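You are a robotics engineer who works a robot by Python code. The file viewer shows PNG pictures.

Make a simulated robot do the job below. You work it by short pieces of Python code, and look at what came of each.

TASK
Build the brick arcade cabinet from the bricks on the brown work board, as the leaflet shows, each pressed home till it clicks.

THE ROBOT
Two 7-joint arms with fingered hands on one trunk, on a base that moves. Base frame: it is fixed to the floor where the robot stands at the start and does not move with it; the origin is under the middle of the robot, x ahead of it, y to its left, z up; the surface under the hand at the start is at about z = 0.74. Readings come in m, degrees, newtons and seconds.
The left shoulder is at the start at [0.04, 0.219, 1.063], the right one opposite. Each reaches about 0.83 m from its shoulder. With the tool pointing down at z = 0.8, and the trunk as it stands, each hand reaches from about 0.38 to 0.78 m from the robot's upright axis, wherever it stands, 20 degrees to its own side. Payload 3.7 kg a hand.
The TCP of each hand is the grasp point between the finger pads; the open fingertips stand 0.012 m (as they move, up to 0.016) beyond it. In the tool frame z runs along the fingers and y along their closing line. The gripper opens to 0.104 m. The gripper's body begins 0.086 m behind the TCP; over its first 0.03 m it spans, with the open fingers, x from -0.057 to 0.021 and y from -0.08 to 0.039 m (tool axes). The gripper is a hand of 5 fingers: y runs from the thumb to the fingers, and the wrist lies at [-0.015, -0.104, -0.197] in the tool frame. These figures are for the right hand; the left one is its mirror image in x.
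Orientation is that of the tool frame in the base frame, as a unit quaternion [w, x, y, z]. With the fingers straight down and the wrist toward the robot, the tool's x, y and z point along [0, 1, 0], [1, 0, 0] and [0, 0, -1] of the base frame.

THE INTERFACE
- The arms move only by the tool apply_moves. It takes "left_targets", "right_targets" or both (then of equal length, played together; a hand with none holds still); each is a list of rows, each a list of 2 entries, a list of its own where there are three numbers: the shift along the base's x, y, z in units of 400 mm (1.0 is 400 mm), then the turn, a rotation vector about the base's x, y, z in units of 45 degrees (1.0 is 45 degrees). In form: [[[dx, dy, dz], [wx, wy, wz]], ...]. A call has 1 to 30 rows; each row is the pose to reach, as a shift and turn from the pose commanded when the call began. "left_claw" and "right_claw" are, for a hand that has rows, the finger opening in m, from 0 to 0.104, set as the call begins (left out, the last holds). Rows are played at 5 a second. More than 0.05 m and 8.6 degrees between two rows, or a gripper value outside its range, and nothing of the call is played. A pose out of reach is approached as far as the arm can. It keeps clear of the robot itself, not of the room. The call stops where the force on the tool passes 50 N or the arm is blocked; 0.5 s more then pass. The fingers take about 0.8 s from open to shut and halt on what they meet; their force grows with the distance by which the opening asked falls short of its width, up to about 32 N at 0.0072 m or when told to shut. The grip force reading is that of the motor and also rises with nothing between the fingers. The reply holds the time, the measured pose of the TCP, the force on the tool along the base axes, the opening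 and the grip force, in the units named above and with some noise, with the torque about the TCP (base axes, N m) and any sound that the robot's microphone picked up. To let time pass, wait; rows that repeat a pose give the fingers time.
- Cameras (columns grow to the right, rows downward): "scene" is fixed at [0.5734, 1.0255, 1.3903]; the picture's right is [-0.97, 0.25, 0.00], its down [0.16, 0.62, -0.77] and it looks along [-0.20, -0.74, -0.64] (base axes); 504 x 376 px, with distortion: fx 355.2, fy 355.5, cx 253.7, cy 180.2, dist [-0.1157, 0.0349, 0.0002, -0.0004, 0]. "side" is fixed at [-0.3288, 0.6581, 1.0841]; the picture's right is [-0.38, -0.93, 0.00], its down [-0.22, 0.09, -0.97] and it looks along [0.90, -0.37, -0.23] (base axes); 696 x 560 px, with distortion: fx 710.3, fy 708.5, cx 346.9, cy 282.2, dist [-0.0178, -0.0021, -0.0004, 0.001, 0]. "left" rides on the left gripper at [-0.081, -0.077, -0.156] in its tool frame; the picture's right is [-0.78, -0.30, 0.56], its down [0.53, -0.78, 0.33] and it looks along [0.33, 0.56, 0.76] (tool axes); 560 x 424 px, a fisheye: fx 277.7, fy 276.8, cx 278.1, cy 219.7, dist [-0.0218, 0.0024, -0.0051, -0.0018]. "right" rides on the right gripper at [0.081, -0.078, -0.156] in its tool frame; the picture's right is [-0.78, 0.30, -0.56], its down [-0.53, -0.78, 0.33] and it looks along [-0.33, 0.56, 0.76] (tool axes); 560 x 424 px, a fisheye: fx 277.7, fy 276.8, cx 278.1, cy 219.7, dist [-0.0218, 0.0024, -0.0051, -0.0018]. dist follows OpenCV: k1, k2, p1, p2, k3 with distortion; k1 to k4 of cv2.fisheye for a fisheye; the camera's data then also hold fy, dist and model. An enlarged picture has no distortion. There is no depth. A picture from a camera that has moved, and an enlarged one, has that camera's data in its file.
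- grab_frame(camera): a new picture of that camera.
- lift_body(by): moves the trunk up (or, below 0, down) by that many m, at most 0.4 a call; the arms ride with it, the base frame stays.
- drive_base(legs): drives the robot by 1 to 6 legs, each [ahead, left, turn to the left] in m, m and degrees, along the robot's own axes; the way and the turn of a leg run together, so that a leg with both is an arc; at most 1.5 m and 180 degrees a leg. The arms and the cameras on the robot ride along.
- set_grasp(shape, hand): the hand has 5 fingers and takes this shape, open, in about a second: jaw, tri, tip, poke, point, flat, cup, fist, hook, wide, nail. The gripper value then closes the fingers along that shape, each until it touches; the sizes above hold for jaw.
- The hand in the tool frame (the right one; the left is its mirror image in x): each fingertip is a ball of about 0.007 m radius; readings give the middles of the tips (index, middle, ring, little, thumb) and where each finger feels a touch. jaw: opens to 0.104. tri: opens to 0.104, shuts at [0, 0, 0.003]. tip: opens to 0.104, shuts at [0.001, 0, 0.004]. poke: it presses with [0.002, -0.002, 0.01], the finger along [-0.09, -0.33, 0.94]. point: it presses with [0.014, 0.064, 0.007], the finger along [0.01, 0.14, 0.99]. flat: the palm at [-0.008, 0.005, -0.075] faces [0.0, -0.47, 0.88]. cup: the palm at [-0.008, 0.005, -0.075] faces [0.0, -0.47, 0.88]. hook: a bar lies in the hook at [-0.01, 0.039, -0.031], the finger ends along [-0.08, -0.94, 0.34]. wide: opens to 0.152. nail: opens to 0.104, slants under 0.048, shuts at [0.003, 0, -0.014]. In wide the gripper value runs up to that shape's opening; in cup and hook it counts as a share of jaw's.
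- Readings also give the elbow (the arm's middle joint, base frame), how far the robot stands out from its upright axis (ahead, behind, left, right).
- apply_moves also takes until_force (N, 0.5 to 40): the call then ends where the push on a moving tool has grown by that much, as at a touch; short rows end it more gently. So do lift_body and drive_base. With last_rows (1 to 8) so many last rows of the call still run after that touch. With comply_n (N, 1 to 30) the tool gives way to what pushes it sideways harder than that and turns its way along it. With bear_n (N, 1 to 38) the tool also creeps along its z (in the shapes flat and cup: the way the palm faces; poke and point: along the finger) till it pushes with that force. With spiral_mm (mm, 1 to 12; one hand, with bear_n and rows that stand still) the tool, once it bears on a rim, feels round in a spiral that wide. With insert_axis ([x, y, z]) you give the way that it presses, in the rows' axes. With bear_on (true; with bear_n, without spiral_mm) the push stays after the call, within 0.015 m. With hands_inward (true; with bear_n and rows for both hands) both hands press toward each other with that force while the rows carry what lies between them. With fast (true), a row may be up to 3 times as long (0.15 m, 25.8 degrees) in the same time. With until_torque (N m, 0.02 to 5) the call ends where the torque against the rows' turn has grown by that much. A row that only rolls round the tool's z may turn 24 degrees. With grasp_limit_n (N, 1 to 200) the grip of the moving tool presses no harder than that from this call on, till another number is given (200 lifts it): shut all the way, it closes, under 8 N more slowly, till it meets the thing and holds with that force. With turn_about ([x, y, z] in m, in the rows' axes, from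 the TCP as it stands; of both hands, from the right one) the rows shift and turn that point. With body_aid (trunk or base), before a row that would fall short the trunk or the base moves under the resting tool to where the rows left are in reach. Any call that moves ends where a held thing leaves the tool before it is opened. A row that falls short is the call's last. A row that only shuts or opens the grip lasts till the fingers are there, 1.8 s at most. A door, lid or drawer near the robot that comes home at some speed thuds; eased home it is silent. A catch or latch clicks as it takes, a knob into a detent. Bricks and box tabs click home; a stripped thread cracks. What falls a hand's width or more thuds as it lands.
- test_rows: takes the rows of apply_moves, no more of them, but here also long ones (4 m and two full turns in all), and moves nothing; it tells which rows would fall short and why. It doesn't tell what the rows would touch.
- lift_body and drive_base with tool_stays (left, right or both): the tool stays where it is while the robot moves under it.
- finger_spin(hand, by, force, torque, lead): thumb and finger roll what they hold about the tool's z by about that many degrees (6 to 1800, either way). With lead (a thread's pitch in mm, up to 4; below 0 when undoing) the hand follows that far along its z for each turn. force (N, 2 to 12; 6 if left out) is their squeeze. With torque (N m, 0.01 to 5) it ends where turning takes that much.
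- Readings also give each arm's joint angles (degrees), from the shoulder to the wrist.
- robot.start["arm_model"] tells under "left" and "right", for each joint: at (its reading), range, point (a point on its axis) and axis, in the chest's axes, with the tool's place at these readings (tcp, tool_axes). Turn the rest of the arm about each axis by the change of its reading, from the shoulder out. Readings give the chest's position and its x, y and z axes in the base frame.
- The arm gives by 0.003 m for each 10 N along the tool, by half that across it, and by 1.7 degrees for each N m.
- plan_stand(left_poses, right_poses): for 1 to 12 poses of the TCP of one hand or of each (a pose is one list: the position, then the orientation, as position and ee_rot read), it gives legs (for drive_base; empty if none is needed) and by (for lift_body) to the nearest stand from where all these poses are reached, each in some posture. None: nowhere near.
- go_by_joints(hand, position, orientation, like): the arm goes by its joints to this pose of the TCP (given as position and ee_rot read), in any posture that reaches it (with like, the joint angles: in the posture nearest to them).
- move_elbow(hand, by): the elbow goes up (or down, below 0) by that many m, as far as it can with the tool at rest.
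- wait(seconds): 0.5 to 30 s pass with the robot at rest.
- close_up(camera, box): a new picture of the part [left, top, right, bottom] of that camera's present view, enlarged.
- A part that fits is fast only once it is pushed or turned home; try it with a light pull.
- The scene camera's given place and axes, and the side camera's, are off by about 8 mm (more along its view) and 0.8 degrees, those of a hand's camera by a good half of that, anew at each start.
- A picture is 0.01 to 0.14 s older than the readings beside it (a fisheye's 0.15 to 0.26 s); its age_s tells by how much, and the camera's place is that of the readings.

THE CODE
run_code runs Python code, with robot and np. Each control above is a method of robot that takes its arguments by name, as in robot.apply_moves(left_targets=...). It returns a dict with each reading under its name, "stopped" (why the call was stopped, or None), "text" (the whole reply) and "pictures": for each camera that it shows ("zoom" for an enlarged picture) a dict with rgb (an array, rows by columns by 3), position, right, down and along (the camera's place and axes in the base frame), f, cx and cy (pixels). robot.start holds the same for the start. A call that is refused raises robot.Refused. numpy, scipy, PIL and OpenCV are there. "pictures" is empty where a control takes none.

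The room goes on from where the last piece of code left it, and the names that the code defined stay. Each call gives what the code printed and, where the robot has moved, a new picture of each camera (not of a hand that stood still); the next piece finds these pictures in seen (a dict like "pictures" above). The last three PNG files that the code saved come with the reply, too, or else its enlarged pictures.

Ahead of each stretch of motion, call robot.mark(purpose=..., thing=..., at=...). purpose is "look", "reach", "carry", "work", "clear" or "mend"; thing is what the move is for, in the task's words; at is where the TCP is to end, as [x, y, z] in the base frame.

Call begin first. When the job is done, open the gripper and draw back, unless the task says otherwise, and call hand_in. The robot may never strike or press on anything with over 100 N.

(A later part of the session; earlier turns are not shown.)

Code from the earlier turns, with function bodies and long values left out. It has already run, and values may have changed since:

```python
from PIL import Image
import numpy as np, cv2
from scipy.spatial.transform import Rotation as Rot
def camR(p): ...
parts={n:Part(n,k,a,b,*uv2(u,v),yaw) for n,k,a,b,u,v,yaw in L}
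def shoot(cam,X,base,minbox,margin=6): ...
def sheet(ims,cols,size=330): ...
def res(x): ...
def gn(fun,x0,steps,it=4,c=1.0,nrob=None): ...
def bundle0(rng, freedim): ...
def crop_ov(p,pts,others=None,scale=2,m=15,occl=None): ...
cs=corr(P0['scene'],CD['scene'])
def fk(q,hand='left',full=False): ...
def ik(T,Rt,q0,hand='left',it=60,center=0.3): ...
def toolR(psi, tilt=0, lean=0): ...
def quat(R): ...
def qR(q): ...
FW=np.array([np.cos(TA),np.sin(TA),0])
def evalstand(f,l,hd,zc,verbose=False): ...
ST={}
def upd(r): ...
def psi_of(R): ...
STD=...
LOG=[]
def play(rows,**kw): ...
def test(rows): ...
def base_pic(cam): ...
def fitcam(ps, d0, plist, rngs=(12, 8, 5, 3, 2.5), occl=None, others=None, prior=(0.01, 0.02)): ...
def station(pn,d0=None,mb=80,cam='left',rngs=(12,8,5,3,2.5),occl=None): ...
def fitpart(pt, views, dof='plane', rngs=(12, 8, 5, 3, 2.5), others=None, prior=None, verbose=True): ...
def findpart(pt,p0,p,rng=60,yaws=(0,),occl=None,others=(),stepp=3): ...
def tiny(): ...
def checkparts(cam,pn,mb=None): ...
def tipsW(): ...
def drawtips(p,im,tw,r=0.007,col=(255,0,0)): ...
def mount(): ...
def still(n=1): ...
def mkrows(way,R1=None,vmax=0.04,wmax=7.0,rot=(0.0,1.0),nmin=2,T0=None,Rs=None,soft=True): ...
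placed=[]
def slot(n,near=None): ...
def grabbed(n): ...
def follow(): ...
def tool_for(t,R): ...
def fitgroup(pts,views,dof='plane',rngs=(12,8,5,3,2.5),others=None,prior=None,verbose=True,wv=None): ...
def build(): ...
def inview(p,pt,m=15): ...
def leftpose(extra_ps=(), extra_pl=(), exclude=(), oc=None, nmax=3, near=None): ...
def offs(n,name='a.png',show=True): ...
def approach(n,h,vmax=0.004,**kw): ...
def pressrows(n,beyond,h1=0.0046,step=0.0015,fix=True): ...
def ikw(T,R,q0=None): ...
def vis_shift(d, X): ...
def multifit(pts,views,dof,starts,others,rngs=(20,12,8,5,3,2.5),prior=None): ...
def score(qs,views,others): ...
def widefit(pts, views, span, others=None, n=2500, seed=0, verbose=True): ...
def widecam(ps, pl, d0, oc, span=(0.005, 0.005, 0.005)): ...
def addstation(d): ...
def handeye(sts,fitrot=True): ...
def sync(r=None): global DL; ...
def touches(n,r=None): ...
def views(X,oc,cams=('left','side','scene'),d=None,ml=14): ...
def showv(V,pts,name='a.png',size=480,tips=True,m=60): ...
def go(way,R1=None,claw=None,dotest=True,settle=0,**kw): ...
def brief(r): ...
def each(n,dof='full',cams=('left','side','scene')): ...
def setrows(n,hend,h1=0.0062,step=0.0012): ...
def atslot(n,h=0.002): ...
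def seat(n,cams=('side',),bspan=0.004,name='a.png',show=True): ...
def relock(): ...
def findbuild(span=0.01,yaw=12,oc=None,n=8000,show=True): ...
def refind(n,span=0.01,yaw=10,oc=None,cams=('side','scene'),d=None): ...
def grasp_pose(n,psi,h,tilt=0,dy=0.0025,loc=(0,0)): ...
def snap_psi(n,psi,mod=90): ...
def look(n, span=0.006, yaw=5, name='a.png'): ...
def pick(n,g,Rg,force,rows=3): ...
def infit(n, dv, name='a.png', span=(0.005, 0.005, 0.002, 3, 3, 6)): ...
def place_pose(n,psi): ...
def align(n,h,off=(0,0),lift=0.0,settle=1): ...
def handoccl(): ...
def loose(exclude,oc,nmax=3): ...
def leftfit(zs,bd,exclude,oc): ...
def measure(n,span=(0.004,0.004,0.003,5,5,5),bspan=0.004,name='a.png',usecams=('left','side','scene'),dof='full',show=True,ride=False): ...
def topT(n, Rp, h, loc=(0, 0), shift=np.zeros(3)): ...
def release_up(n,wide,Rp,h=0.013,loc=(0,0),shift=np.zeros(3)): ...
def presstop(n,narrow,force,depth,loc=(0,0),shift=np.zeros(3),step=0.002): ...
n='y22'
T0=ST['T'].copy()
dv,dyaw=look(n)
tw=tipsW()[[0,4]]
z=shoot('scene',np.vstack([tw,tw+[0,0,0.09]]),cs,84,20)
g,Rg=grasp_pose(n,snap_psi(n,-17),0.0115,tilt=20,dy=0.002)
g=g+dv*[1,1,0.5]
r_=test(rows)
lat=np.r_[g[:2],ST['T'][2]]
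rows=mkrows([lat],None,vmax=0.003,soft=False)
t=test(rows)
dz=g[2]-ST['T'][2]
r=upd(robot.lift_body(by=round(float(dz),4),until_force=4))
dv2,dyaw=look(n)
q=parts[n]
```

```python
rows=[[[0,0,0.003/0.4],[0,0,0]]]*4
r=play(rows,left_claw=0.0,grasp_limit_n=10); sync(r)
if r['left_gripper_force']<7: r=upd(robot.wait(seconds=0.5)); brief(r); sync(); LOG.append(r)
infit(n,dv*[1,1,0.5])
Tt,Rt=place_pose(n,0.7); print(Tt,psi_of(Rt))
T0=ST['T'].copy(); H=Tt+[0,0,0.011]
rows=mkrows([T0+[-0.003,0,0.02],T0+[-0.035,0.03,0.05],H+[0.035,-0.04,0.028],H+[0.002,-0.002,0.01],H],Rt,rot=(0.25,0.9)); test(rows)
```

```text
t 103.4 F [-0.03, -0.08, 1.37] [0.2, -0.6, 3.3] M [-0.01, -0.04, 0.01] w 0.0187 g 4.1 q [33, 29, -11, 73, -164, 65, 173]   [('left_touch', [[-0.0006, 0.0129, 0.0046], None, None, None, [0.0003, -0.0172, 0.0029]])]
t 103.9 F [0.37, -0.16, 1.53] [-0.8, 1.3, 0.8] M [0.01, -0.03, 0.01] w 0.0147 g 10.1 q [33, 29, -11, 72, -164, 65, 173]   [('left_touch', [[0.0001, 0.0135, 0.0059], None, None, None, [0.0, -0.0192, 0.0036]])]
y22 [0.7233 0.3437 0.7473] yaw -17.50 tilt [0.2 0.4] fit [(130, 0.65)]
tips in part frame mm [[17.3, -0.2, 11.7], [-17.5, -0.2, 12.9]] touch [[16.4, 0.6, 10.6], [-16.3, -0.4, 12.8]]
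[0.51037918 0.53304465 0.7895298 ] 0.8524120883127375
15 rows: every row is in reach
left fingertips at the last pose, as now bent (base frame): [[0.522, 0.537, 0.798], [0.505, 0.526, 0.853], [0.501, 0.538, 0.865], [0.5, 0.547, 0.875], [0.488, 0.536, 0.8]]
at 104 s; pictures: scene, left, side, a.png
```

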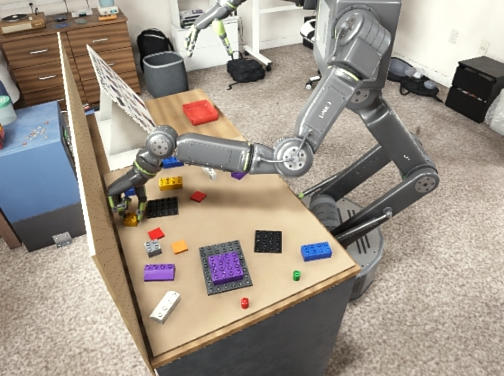

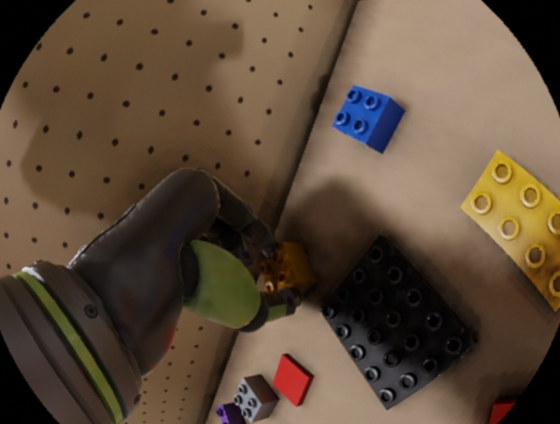

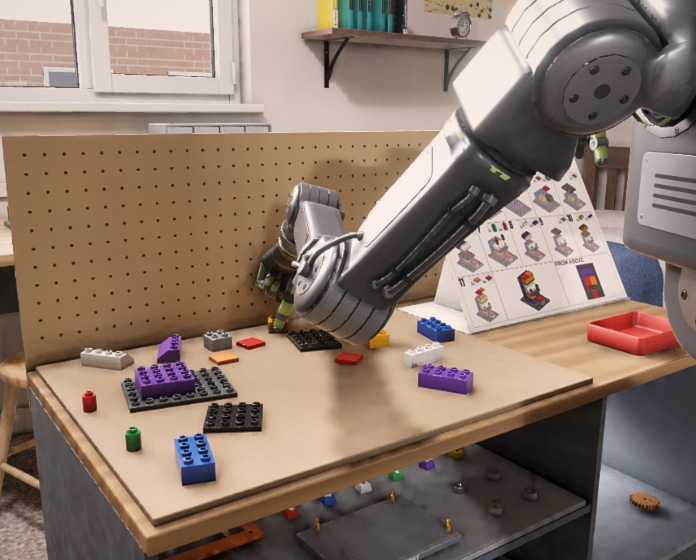

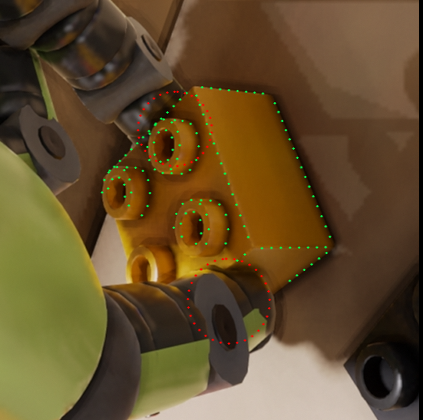

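```python
src19=r'''
def simrows(rows,center=0.0,verbose=True):
    ch=np.array(ST['chest position']); Rb=np.array(ST['chest axes']).T; q=np.array(ST['left_joint angles']); out=[]
    T0,R0_=fk(q); T0=Rb@T0+ch; R0_=Rb@R0_
    for a,w in rows:
        T=T0+np.array(a)*0.4; R=Rot.from_rotvec(np.radians(np.array(w)*45)).as_matrix()@R0_
        q,e,P=ik(Rb.T@(T-ch),Rb.T@R,q,it=14,center=center); out.append((q.copy(),e,Rb@P[3]+ch))
    if verbose: print('elbow z',[round(float(o[2][2]),2) for o in out],'end',out[-1][0].round(),'maxerr',round(max(o[1] for o in out),4))
    return out
'''
open('si.py','w').write(src19); exec(src19)
o=simrows(rows); o2=simrows(rows,0.05)
if min(z[2][2] for z in o)>0.86:
    robot.mark(purpose='carry',thing='yellow 2x2 brick',at=Tt.round(4).tolist())
    r=go([T0+[-0.003,0,0.02],T0+[-0.035,0.03,0.05],H+[0.035,-0.04,0.028],H+[0.002,-0.002,0.01],H],Rt,rot=(0.25,0.9),settle=2); follow()
    e,er=measure(n); touches(n)
```

```text
elbow z [0.91, 0.91, 0.91, 0.91, 0.9, 0.89, 0.88, 0.87, 0.87, 0.87, 0.87, 0.87, 0.86, 0.86, 0.86] end [  -8.   30.   36.  113. -160.   81.  168.] maxerr 0.009
elbow z [0.91, 0.91, 0.91, 0.91, 0.9, 0.89, 0.88, 0.87, 0.87, 0.86, 0.86, 0.86, 0.85, 0.85, 0.85] end [  -4.   25.   39.  113. -163.   83.  161.] maxerr 0.009
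t 107.4 F [0.05, 0.55, -0.24] [-0.7, -0.1, 0.6] M [-0.04, 0.01, 0.0] w 0.0161 g 10.5 q [-8, 31, 36, 113, -159, 81, 168]   [('left_touch', [[-0.0006, 0.0128, 0.0033], None, None, None, [0.0005, -0.0177, 0.003]])]
   T [0.5097 0.5334 0.8005] err mm [-0.6  0.3 -0. ] roterr [-0.2   0.19 -0.11] elbow [0.142, 0.452, 0.8628]
base [0.523  0.5355] yaw 90.89 moved [-0.5  0.8] 0.2 med 0.33
left cam shift [ 1.8 -0.2  0.4] med 0.44 n 1339
scores [4.74, 4.74, 4.74] y22 [0.5081 0.5342 0.7854] yaw -0.85 tilt [1.4 0.3] fit [(131, 0.71), (111, 0.43), (169, 0.36)]
OFFSET from its place (cols,back,up) mm [ 1.06 -1.09 12.02] turn deg [-0.27  1.38 -1.73]
tips in part frame mm [[14.9, 0.1, 10.9], [-19.0, -0.0, 11.4]] touch [[14.2, 0.0, 12.0], [-16.4, 0.1, 12.1]]
at 107 s; pictures: scene, left, side, a.png
```

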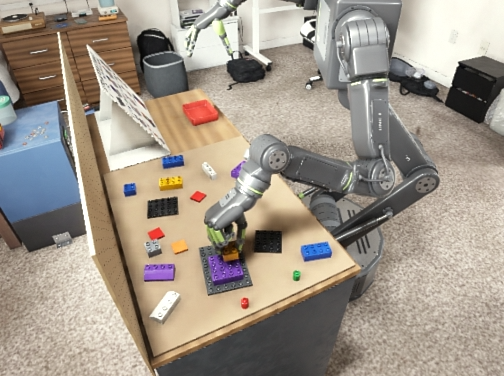

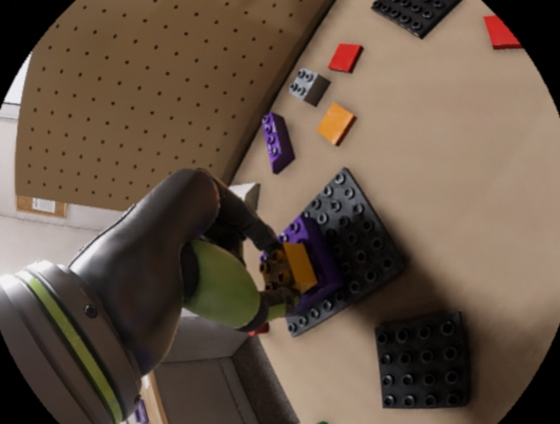

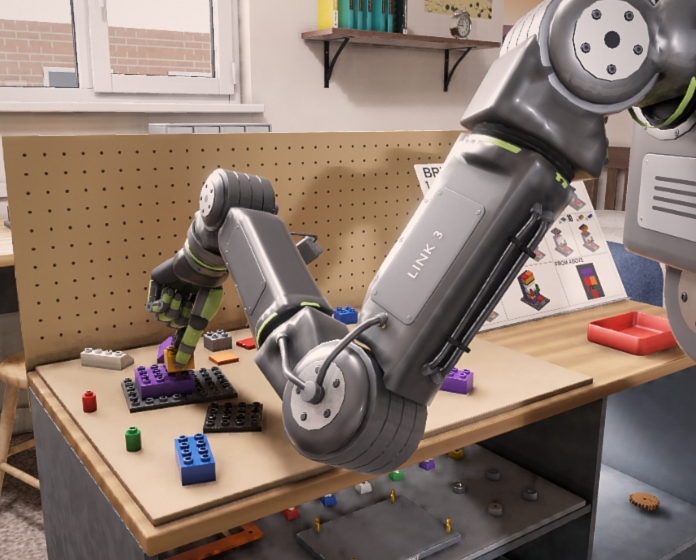

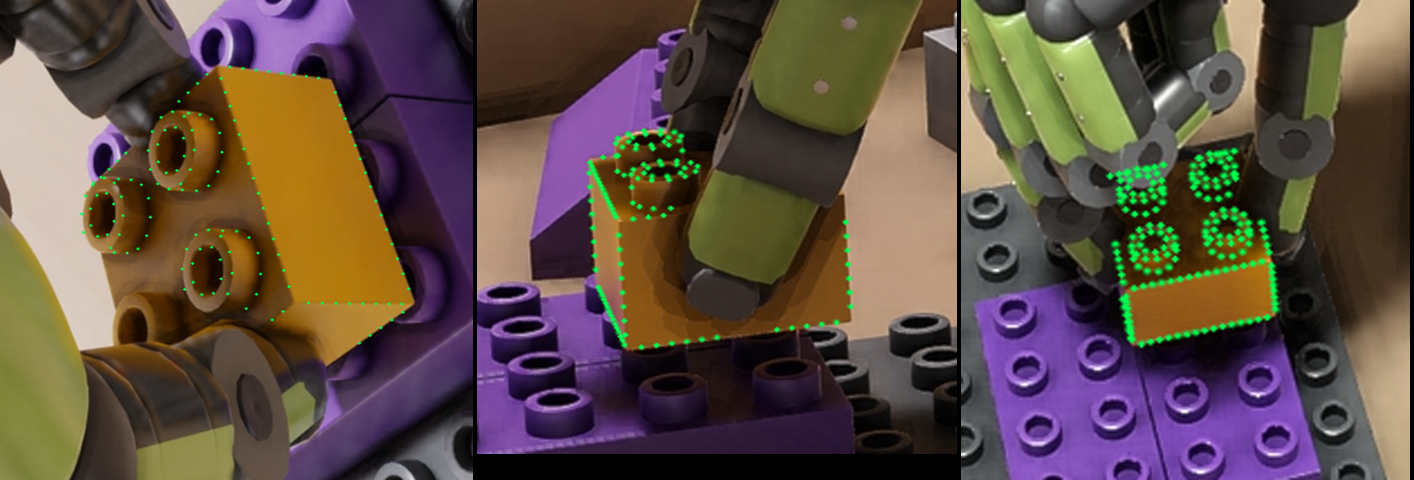

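```python
rows,Tt=setrows(n,-0.003); test(rows)
robot.mark(purpose='work',thing='yellow 2x2 brick (press home)',at=Tt.round(4).tolist())
r=play(rows,until_force=8); sync(r); print(ST['T']-Tt)
atslot(n,0.002)
e,er=measure(n,span=(0.002,0.002,0.0025,4,4,3),usecams=('side','scene'),ride=True); touches(n)
```

```text
11 rows: every row is in reach
left fingertips at the last pose, as now bent (base frame): [[0.521, 0.537, 0.784], [0.504, 0.524, 0.846], [0.5, 0.536, 0.858], [0.499, 0.546, 0.866], [0.487, 0.536, 0.784]]
t 110.3 F [-0.2, 1.0, 2.7] [-0.2, 1.0, 2.7] M [-0.01, 0.06, -0.02] w 0.0149 g 10.3 q [-7, 26, 36, 113, -164, 79, 166] stopped in row 11 (left hand): the force on the tool changed by as much as was asked; the commanded pose now lies on the row's line, as far along as the tool got ["stopped in row 11 (left hand): the force on the tool changed by as much as was asked; the commanded pose now lies on the row's line, as far along as the tool got"] [('left_touch', [[-0.0002, 0.0124, 0.0039], None, None, None, [-0.0002, -0.0185, 0.0039]])]
[ 0.00099309 -0.00109684  0.00305403]
base [0.5236 0.5358] yaw 91.44 moved [0.6 0.2] 0.6 med 0.33
scores [4.42, 4.42, 4.42] y22 [0.5074 0.5354 0.7764] yaw 1.39 tilt [ 0.2 -1.1] fit [(121, 0.3), (174, 0.29)]
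OFFSET from its place (cols,back,up) mm [-0.19  0.05  3.01] turn deg [ 1.07  0.18 -0.05]
tips in part frame mm [[15.8, -0.7, 11.6], [-19.0, -1.0, 12.0]] touch [[14.3, -0.5, 11.7], [-16.6, -1.1, 11.0]]
at 110 s; pictures: scene, left, side, a.png
```

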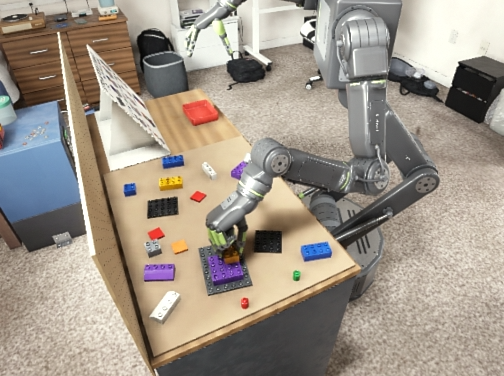

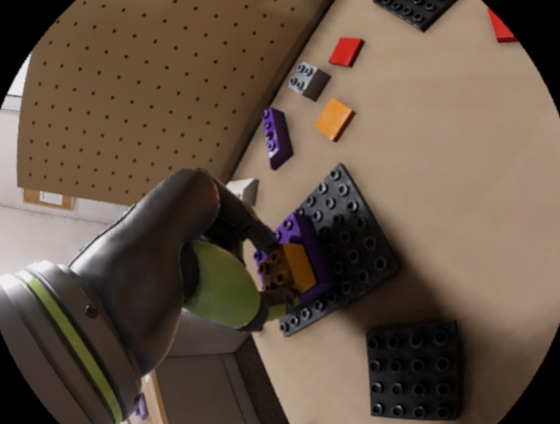

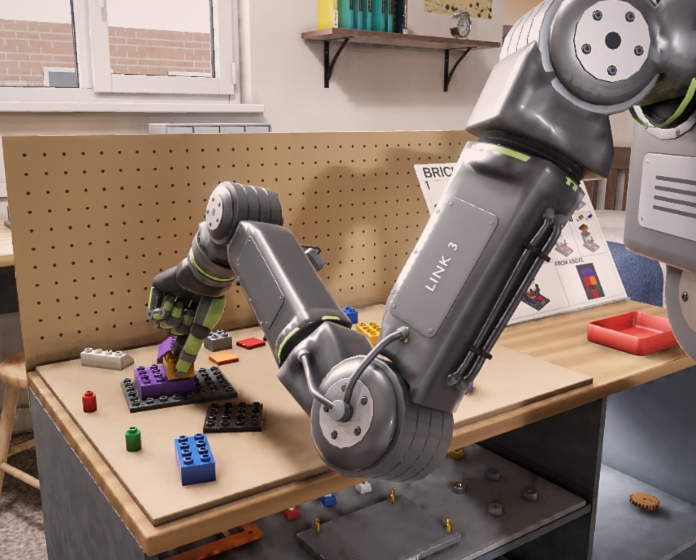

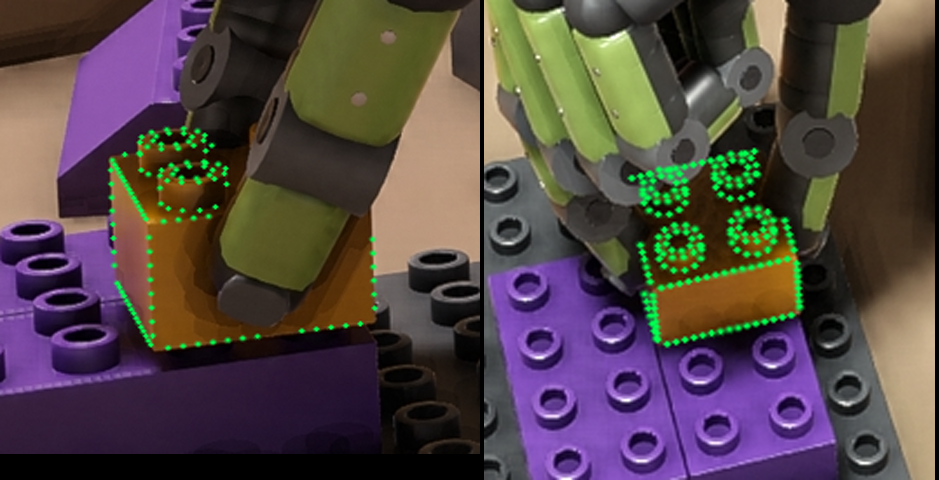

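```python
rows=[[[0,0,-0.0012*i/0.4],[0,0,0]] for i in range(1,9)]; test(rows)
r=play(rows,until_force=12,left_claw=0.0,grasp_limit_n=14); sync(r); print(ST['T']-Tt)
atslot(n,0.001)
e,er=measure(n,span=(0.002,0.002,0.0025,4,4,3),usecams=('side','scene'),ride=True); touches(n)
```

```text
8 rows: every row is in reach
left fingertips at the last pose, as now bent (base frame): [[0.521, 0.538, 0.78], [0.504, 0.523, 0.841], [0.501, 0.537, 0.853], [0.5, 0.546, 0.862], [0.486, 0.536, 0.78]]
t 112.2 F [-0.8, 0.5, 13.0] [-0.8, 0.5, 13.0] M [-0.01, 0.01, 0.06] w 0.0152 g 14.3 q [-7, 26, 36, 113, -164, 78, 166]  ['heard: click'] [('left_touch', [[-0.0023, 0.0128, 0.0054], None, None, None, [0.0007, -0.0179, 0.0036]])]
[ 0.00193335 -0.00088295  0.00019751]
base [0.5238 0.5349] yaw 91.15 moved [ 0.2 -0.9] -0.3 med 0.34
scores [4.05, 4.05, 4.04] y22 [0.5075 0.5346 0.7734] yaw 0.57 tilt [ 0.3 -0.5] fit [(118, 0.28), (174, 0.42)]
OFFSET from its place (cols,back,up) mm [-0.31  0.07  0.05] turn deg [ 0.5   0.27 -0.59]
tips in part frame mm [[17.2, -0.5, 9.7], [-17.3, -0.5, 11.2]] touch [[15.7, -0.8, 9.8], [-15.2, 0.2, 11.5]]
at 112 s; pictures: scene, left, side, a.png
```

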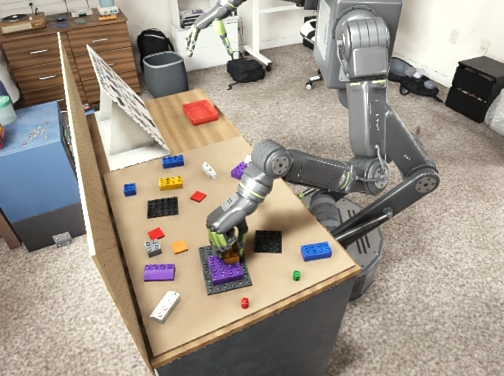

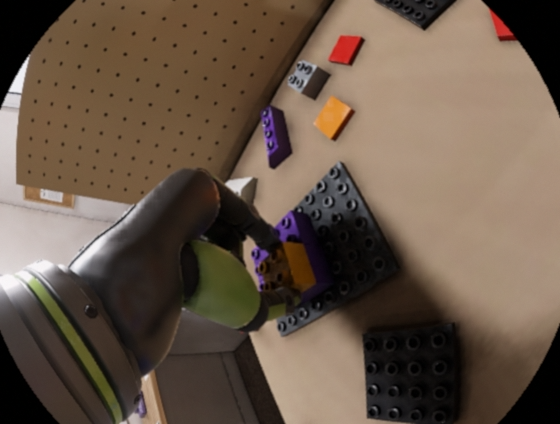

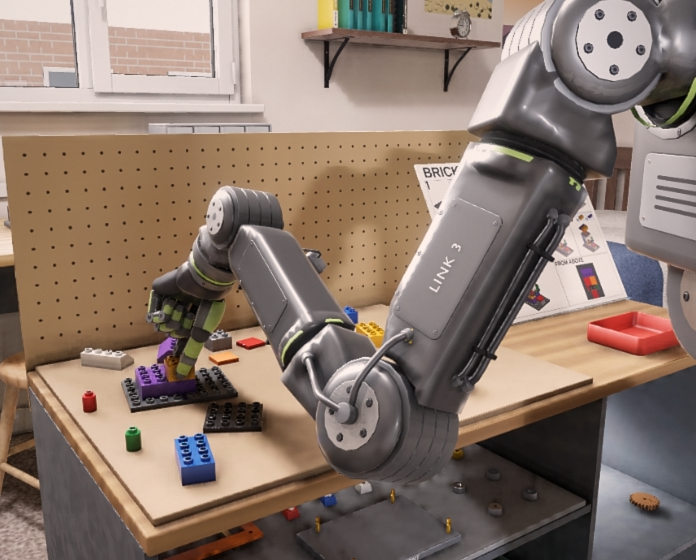

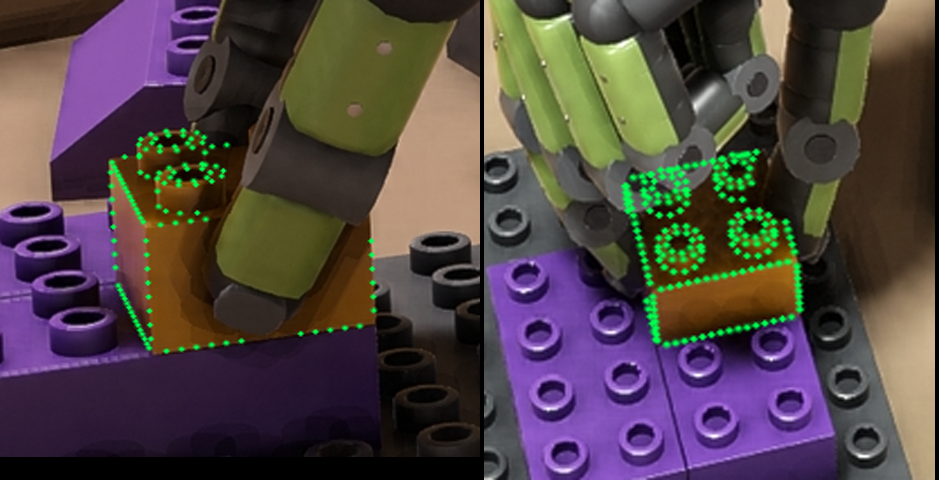

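```python
placed.append('y22'); relock()
robot.mark(purpose='clear',thing='yellow 2x2 brick',at=(ST['T']+[0,0,0.05]).round(4).tolist())
r=play([[[0,0,0.004/0.4],[0,0,0]]]); sync(r)
rows=[[[0,0,0.0005/0.4],[0,0,0]]]+mkrows([ST['T']+[0,-0.003,0.02],ST['T']+[0,-0.02,0.055]],None,vmax=0.02,soft=False); test(rows)
r=play(rows,left_claw=0.044); sync(r)
src20=r'''
HPTS=np.array([[0,0.035,0.008],[0,-0.035,0.008],[0,0.052,-0.03],[0.05,0.04,-0.03],[0.058,0.04,-0.08],[-0.02,0.04,-0.08],[-0.02,-0.07,-0.06],[-0.1,-0.09,-0.16],[-0.09,-0.07,-0.135]])
def jpath(q0,q1,n=21,show=True):
    ch=np.array(ST['chest position']); Rb=np.array(ST['chest axes']).T; out=[]
    for u in np.linspace(0,1,n):
        q=np.array(q0)*(1-u)+np.array(q1)*u; T,R,P,A=fk(q,'left',True); T=Rb@T+ch; R=Rb@R
        H=T+HPTS@R.T; out.append((T,H,Rb@P[3]+ch,Rb@P[5]+ch))
    H=np.vstack([o[1] for o in out]); low=H[H[:,2]<1.09]
    res=dict(peg=round(0.835-(low@FW).max(),3) if len(low) else 9,zmin=round(H[:,2].min(),3),ymin=round(H[:,1].min(),3),elbow=round(min(o[2][2] for o in out),3))
    if show: print(res,'TCP',[o[0].round(2).tolist() for o in out[::4]])
    return res
'''
open('jp.py','w').write(src20); exec(src20)
ch=np.array(ST['chest position']); Rb=np.array(ST['chest axes']).T
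n='b22'; g,Rg=grasp_pose(n,snap_psi(n,1),0.0125,tilt=0,dy=0.002)
q0=np.array(ST['left_joint angles'])
for Tm in (g+[-0.02,0,0.05],g+[-0.08,0.04,0.06],g+[-0.13,0.08,0.07],np.array([0.56,0.38,0.83])):
  for like in([45,40,-45,70,30,-65,35],[30,80,-60,90,60,-45,35]):
    e,q1,el,wr=ikw(Tm,Rg,like); print(Tm.round(3),e,q1,el); jpath(q0,q1)
```

```text
t 112.7 F [-1.2, 0.3, 8.0] [-1.2, 0.3, 8.0] M [-0.01, -0.02, 0.03] w 0.0152 g 14.5 q [-7, 26, 37, 113, -164, 78, 166]   [('left_touch', [[-0.0033, 0.0134, 0.0058], None, None, None, [-0.0006, -0.0188, 0.0029]])]
7 rows: every row is in reach
left fingertips at the last pose, as now bent (base frame): [[0.521, 0.515, 0.837], [0.504, 0.504, 0.901], [0.501, 0.517, 0.912], [0.5, 0.526, 0.921], [0.487, 0.515, 0.839]]
t 116.9 F [0.5, -0.2, -0.7] [0.5, -0.2, -0.7] M [0.03, -0.01, -0.03] w 0.0438 g 0.0 q [-3, 29, 36, 120, -163, 90, 169]   
[0.713 0.224 0.814] 0.0 [55, 40, -53, 77, 36, -68, 46] [0.38, 0.41, 1.0]
{'peg': np.float64(-0.007), 'zmin': np.float64(0.809), 'ymin': np.float64(0.117), 'elbow': np.float64(0.859)} TCP [[0.5, 0.51, 0.85], [0.63, 0.29, 0.92], [0.67, 0.17, 1.04], [0.74, 0.16, 1.08], [0.79, 0.19, 0.96], [0.71, 0.22, 0.82]]
[0.713 0.224 0.814] 0.0 [56, 41, -55, 77, 37, -67, 47] [0.38, 0.42, 1.0]
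{'peg': np.float64(-0.005), 'zmin': np.float64(0.809), 'ymin': np.float64(0.119), 'elbow': np.float64(0.859)} TCP [[0.5, 0.51, 0.85], [0.63, 0.29, 0.92], [0.66, 0.16, 1.04], [0.73, 0.16, 1.08], [0.79, 0.18, 0.96], [0.71, 0.22, 0.82]]
[0.653 0.264 0.824] 0.0 [49, 54, -53, 95, 39, -70, 53] [0.34, 0.48, 1.01]
{'peg': np.float64(0.037), 'zmin': np.float64(0.815), 'ymin': np.float64(0.142), 'elbow': np.float64(0.859)} TCP [[0.5, 0.51, 0.85], [0.62, 0.29, 0.94], [0.63, 0.17, 1.07], [0.68, 0.17, 1.11], [0.74, 0.21, 0.99], [0.65, 0.27, 0.82]]
[0.653 0.264 0.824] 0.0 [50, 54, -55, 95, 39, -69, 54] [0.34, 0.48, 1.01]
{'peg': np.float64(0.041), 'zmin': np.float64(0.812), 'ymin': np.float64(0.135), 'elbow': np.float64(0.859)} TCP [[0.5, 0.51, 0.85], [0.62, 0.29, 0.94], [0.63, 0.16, 1.07], [0.68, 0.16, 1.11], [0.74, 0.2, 0.99], [0.65, 0.26, 0.82]]
[0.603 0.304 0.834] 0.0 [42, 65, -49, 108, 41, -69, 56] [0.29, 0.53, 1.03]
{'peg': np.float64(0.074), 'zmin': np.float64(0.828), 'ymin': np.float64(0.142), 'elbow': np.float64(0.859)} TCP [[0.5, 0.51, 0.85], [0.61, 0.29, 0.95], [0.6, 0.17, 1.08], [0.64, 0.17, 1.13], [0.7, 0.22, 1.01], [0.61, 0.3, 0.84]]
[0.603 0.304 0.834] 0.0 [43, 66, -52, 108, 42, -68, 57] [0.3, 0.53, 1.04]
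{'peg': np.float64(0.078), 'zmin': np.float64(0.818), 'ymin': np.float64(0.134), 'elbow': np.float64(0.859)} TCP [[0.5, 0.51, 0.85], [0.61, 0.29, 0.95], [0.6, 0.16, 1.07], [0.64, 0.16, 1.12], [0.69, 0.21, 1.0], [0.6, 0.3, 0.83]]
[0.56 0.38 0.83] 0.0 [22, 82, -37, 114, 46, -55, 57] [0.23, 0.57, 1.09]
{'peg': np.float64(0.1), 'zmin': np.float64(0.824), 'ymin': np.float64(0.16), 'elbow': np.float64(0.859)} TCP [[0.5, 0.51, 0.85], [0.59, 0.32, 0.93], [0.58, 0.19, 1.04], [0.61, 0.19, 1.08], [0.66, 0.27, 0.99], [0.56, 0.38, 0.83]]
[0.56 0.38 0.83] 0.0 [27, 83, -43, 114, 46, -54, 58] [0.23, 0.57, 1.09]
{'peg': np.float64(0.102), 'zmin': np.float64(0.823), 'ymin': np.float64(0.146), 'elbow': np.float64(0.859)} TCP [[0.5, 0.51, 0.85], [0.6, 0.31, 0.93], [0.58, 0.18, 1.04], [0.6, 0.18, 1.08], [0.65, 0.26, 0.99], [0.56, 0.38, 0.83]]
at 117 s; pictures: scene, left, side
```

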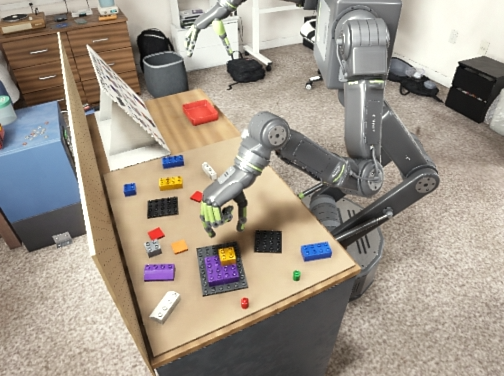

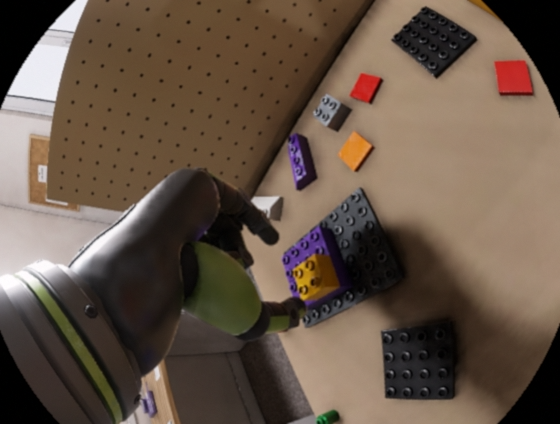

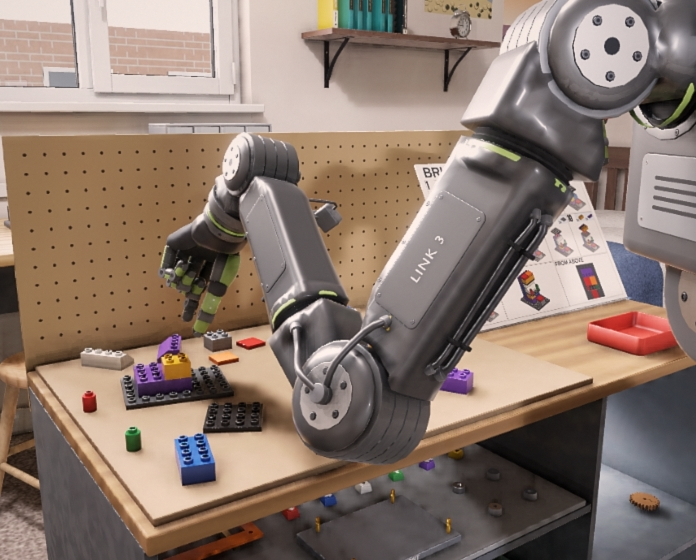

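```python
findbuild(0.004,3,show=False)
n='b22'; g,Rg=grasp_pose(n,snap_psi(n,-89),0.0125,tilt=22,dy=0.002)
T0=ST['T'].copy(); way=[T0+[0.04,-0.06,0.0],g+[-0.04,0.04,0.05],g+[-0.008,0.002,0.034],g+[-0.004,0,0.026]]
rows=mkrows(way,Rg,rot=(0,0.85)); test(rows); o=simrows(rows); print([z[0].round().astype(int).tolist() for z in o[::4]])
rows2=mkrows(way+[g],Rg,rot=(0,0.8)); test(rows2)
P=(HPTS@Rg.T+g); print('pegboard clearance',(0.835-P@FW).round(3))
tiny()
```

```text
base [0.531  0.5369] yaw 88.65 moved [7.2 2. ] -2.5 med 0.33
21 rows: every row is in reach
left fingertips at the last pose, as now bent (base frame): [[0.726, 0.196, 0.787], [0.715, 0.227, 0.838], [0.726, 0.232, 0.851], [0.734, 0.233, 0.862], [0.724, 0.255, 0.788]]
elbow z [0.86, 0.86, 0.86, 0.86, 0.87, 0.87, 0.88, 0.88, 0.89, 0.89, 0.9, 0.9, 0.91, 0.92, 0.93, 0.94, 0.94, 0.95, 0.95, 0.95, 0.95] end [  46.   26.  -11.   55. -119.   75.   90.] maxerr 0.0002
[[-3, 29, 35, 120, -163, 90, 169], [2, 32, 25, 117, -154, 86, 160], [9, 36, 16, 107, -137, 80, 140], [24, 37, 3, 89, -121, 79, 114], [45, 27, -10, 60, -119, 78, 93], [46, 26, -11, 55, -119, 75, 90]]
22 rows: every row is in reach
left fingertips at the last pose, as now bent (base frame): [[0.73, 0.196, 0.761], [0.719, 0.227, 0.812], [0.73, 0.232, 0.825], [0.738, 0.233, 0.836], [0.728, 0.255, 0.762]]
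pegboard clearance [0.078 0.065 0.096 0.048 0.059 0.13  0.102 0.207 0.193]
at 117 s; pictures: scene, side, z.png
```

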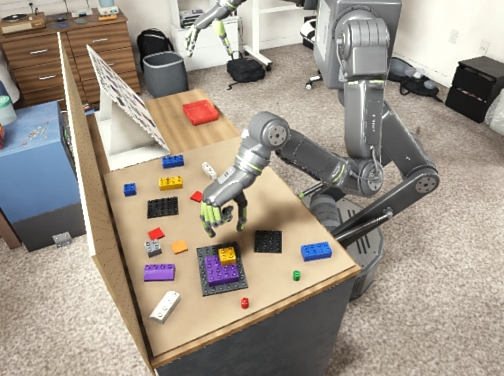

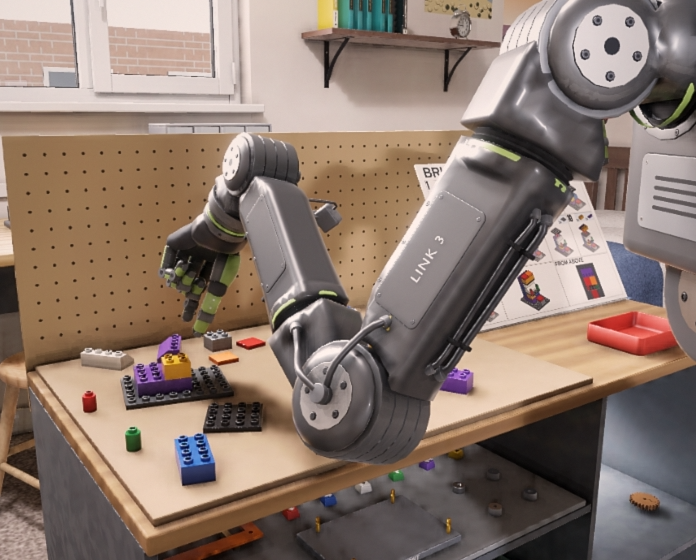

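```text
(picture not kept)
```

```python
robot.mark(purpose='reach',thing='blue 2x2 brick',at=g.round(4).tolist())
r=go(way,Rg,rot=(0,0.85),settle=2)
dv,dyaw=look(n)
```

```text
t 121.6 F [0.0, -0.22, -0.27] [-0.5, -0.2, 0.4] M [0.05, -0.03, 0.02] w 0.0438 g 0.1 q [46, 26, -11, 56, -120, 75, 90]   
   T [0.7275 0.2214 0.7883] err mm [ 1.8 -0.5 -1.3] roterr [ 0.14 -0.14 -0.13] elbow [0.3692, 0.3591, 0.9456]
fixed cams: moved [-0.1  0. ] -0.1 med 0.28
hand cam: part seen at [ 1.  -0.3 -0.1] -0.2 med 0.37
at 122 s; pictures: scene, left, side, a.png
```

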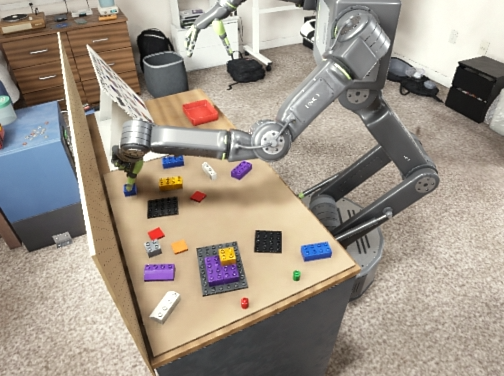

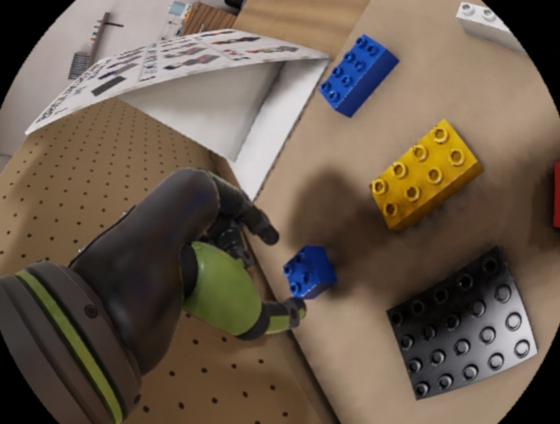

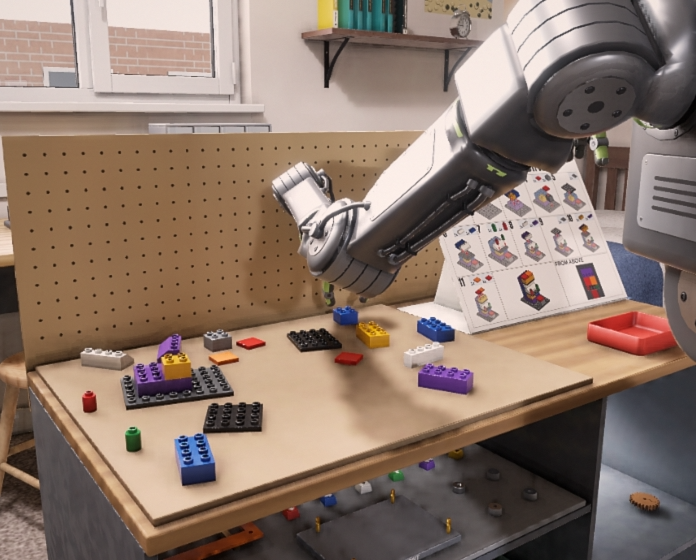

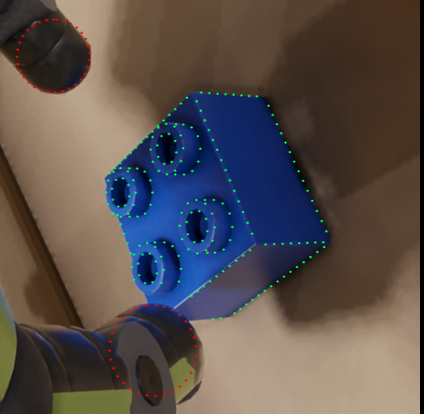

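```python
g,Rg=grasp_pose(n,snap_psi(n,-89),0.013,tilt=22,dy=0.002); g=g+dv*[1,1,0.5]
r=pick(n,g,Rg,12,rows=5); LOG.append(r); infit(n,dv*[1,1,0.5],'b.png')
Tt,Rt=place_pose(n,-91); print(Tt,psi_of(Rt))
T0=ST['T'].copy(); H=Tt+[0.003,0,0.011]
way=[T0+[-0.003,0,0.02],T0+[-0.035,0.04,0.05],H+[0.03,-0.05,0.035],H+[0.004,-0.002,0.018],H]
rows=mkrows(way,Rt); o=simrows(rows); print(o[-1][2])
```

```text
t 123.2 F [-0.5, -0.1, -0.1] [-0.5, -0.1, -0.1] M [-0.05, -0.01, -0.02] w 0.0438 g 0.0 q [47, 25, -11, 50, -119, 72, 86]   
   T [0.7312 0.2223 0.765 ] err mm [0.5 0.7 1. ] roterr [-0.36  0.09 -0.1 ] elbow [0.3679, 0.3528, 0.9422]
t 125.4 F [0.07, 0.07, 0.07] [-0.4, -0.2, -0.5] M [-0.01, 0.0, -0.02] w 0.0273 g 12.4 q [47, 25, -11, 50, -119, 72, 86]   [('left_touch', [[-0.0005, 0.0148, 0.0046], None, None, None, [0.0001, -0.0165, 0.0026]])]
[-0.0009, 0.0189, 0.0039] [-0.0001, -0.0216, 0.003]
b22 [0.7319 0.2231 0.7489] yaw 1.28 tilt [0.5 0.5] fit [(141, 0.59)]
tips in part frame mm [[-0.2, -19.8, 11.9], [0.2, 20.7, 13.1]] touch [[0.4, -15.7, 11.4], [0.2, 15.6, 13.6]]
[0.54612887 0.53565812 0.78930531] -91.30353081273192
elbow z [0.95, 0.95, 0.94, 0.94, 0.93, 0.93, 0.94, 0.94, 0.94, 0.95, 0.96, 0.96, 0.96, 0.96, 0.96, 0.96, 0.96] end [  4.  55.  27.  67. -93.  94.  66.] maxerr 0.0
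[0.21797741 0.52896191 0.955393  ]
at 125 s; pictures: scene, left, side, b.png
```

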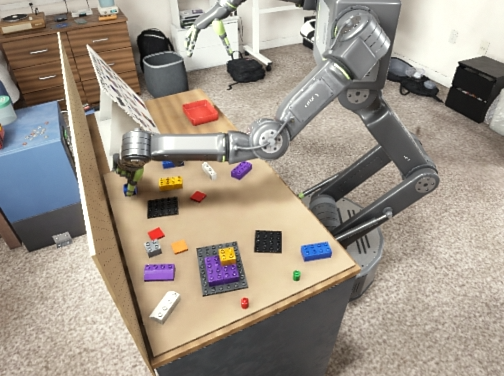

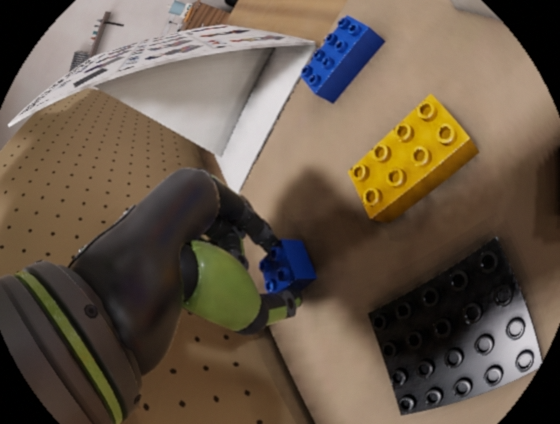

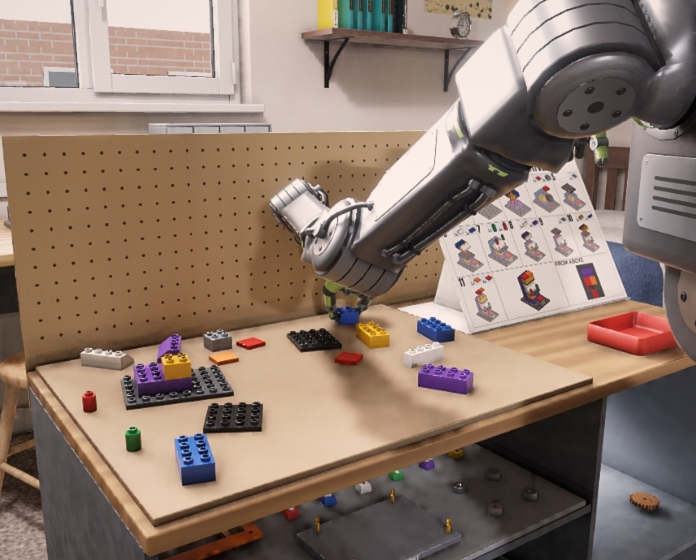

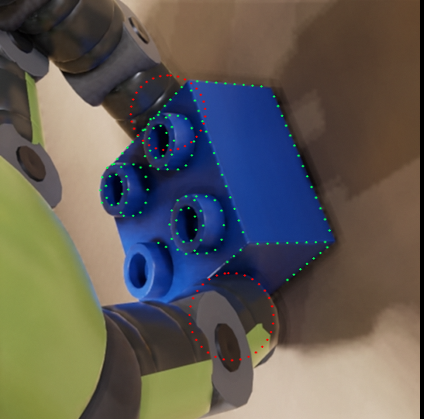

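```python
robot.mark(purpose='carry',thing='blue 2x2 brick',at=Tt.round(4).tolist())
r=go(way,Rt,settle=2); follow()
e,er=measure(n); touches(n)
```

```text
t 129.3 F [-0.05, -0.36, 0.22] [-0.1, -0.2, 0.6] M [0.01, 0.02, 0.0] w 0.0271 g 11.7 q [4, 53, 29, 69, -95, 95, 67]   [('left_touch', [[-0.0001, 0.0142, 0.0033], None, None, None, [0.0003, -0.0165, 0.0037]])]
   T [0.547  0.5344 0.7997] err mm [-2.1 -1.3 -0.6] roterr [0.23 0.05 0.33] elbow [0.2151, 0.5265, 0.9489]
base [0.531  0.5369] yaw 88.68 moved [ 0. -0.] 0.0 med 0.37
left cam shift [0.1 1.2 0.2] med 0.45 n 1588
scores [4.39, 4.39, 4.39] b22 [0.5477 0.5369 0.7844] yaw -0.57 tilt [-0.4 -0.3] fit [(112, 0.55), (125, 0.34), (116, 0.39)]
OFFSET from its place (cols,back,up) mm [ 0.62  0.34 10.98] turn deg [ 0.27 -0.43  0.75]
tips in part frame mm [[-0.0, -21.3, 11.4], [0.7, 19.2, 12.6]] touch [[0.5, -16.6, 12.2], [1.3, 14.1, 12.0]]
at 129 s; pictures: scene, left, side, a.png
```

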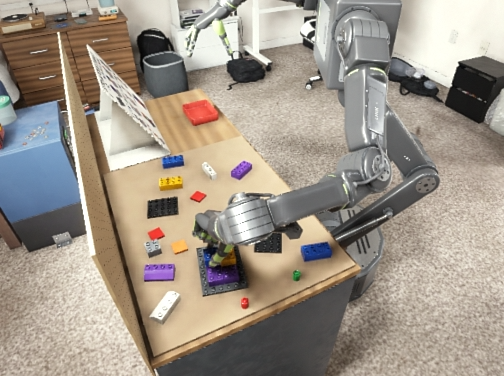

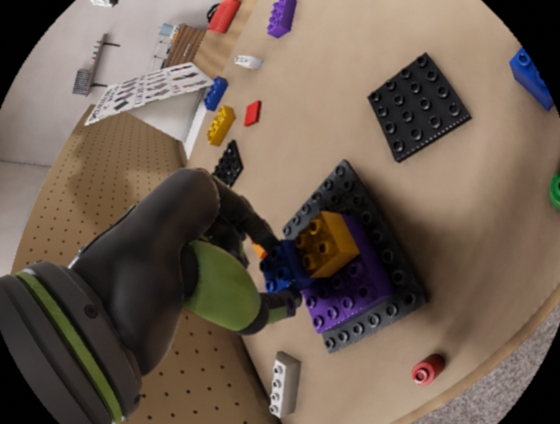

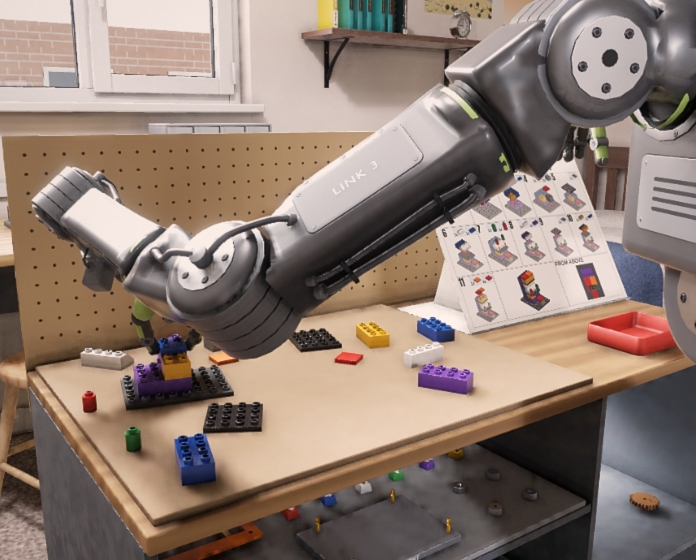

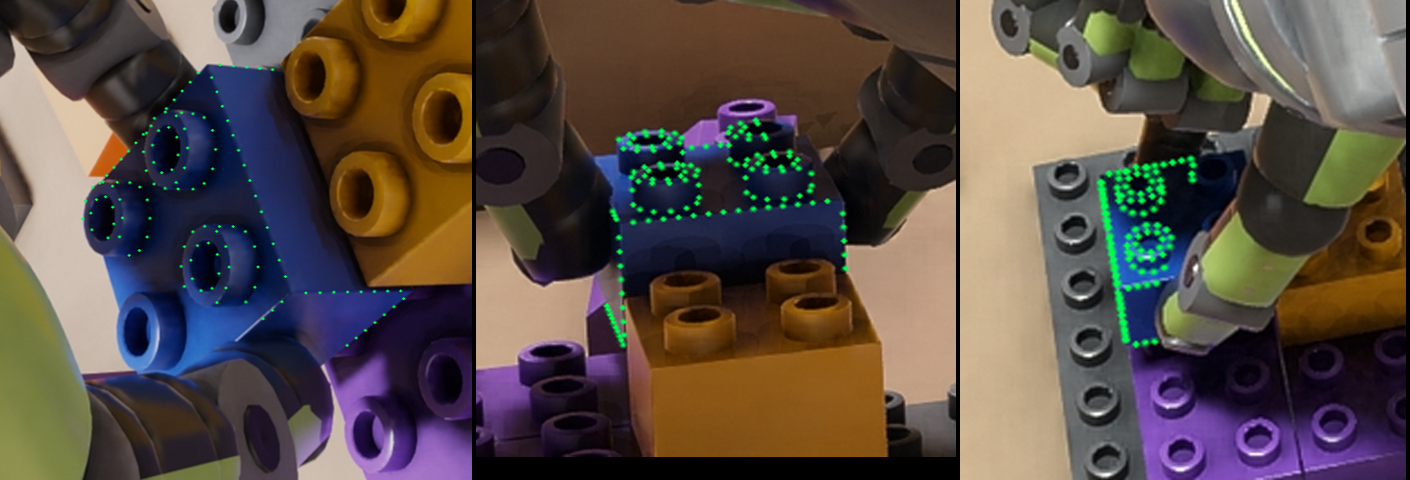

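```python
src21=r'''
def pressin(n,force=14,hend=-0.0075,grip=None,cams=('side','scene')):
    rows,Tt=setrows(n,hend)
    t=robot.test_rows(left_targets=rows)['text']
    if not t.startswith('every row is in reach'): raise RuntimeError(t)
    kw={} if grip is None else dict(left_claw=0.0,grasp_limit_n=grip)
    r=play(rows,until_force=force,**kw); sync(r); print('TCP from seated pose',((ST['T']-Tt)*1000).round(1))
    atslot(n,0.0 if 'click' in r['text'] else 0.0025)
    e,er=measure(n,span=(0.002,0.002,0.0025,4,4,3),usecams=cams,ride=True); touches(n); return r
def brief(r):
    known=('clock','left_','right_','trunk travel','robot x','stands out','chest ','left joints allow','stopped in')
    extra=[l for l in r['text'].split('\n') if not l.startswith(known)]
    print('t',r['clock'],'F',r['left_force'],'w',r['left_grip_width'],'g',r['left_gripper_force'],'q',np.round(r['left_joint angles']).astype(int).tolist(),(r['stopped'] or '')[:90],extra or '',[(k,r[k]) for k in r if k.startswith('left_') and k not in STD+['left_mean force','left_touch']] or '', 'touch' if 'left_touch' in r else '')
'''
open('pi.py','w').write(src21); exec(src21)
robot.mark(purpose='work',thing='blue 2x2 brick (press home)',at=Tt.round(4).tolist())
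r=pressin(n,14,grip=14)
```

```text
t 132.6 F [-3.0, -0.5, 12.0] w 0.0256 g 13.9 q [6, 53, 26, 65, -95, 95, 64]    touch
TCP from seated pose [ 0.4  1.9 -0.2]
base [0.5315 0.5372] yaw 88.39 moved [0.4 0.3] -0.3 med 0.36
scores [4.22, 4.41, 4.42] b22 [0.5473 0.5367 0.7739] yaw -1.46 tilt [2.3 0.3] fit [(135, 0.32), (98, 0.35)]
OFFSET from its place (cols,back,up) mm [-0.16 -0.12  0.5 ] turn deg [-0.32  2.28  0.15]
tips in part frame mm [[-0.4, -19.7, 10.6], [1.1, 19.5, 12.3]] touch [[-0.0, -15.9, 10.5], [0.5, 14.9, 12.4]]
at 133 s; pictures: scene, left, side, a.png
```

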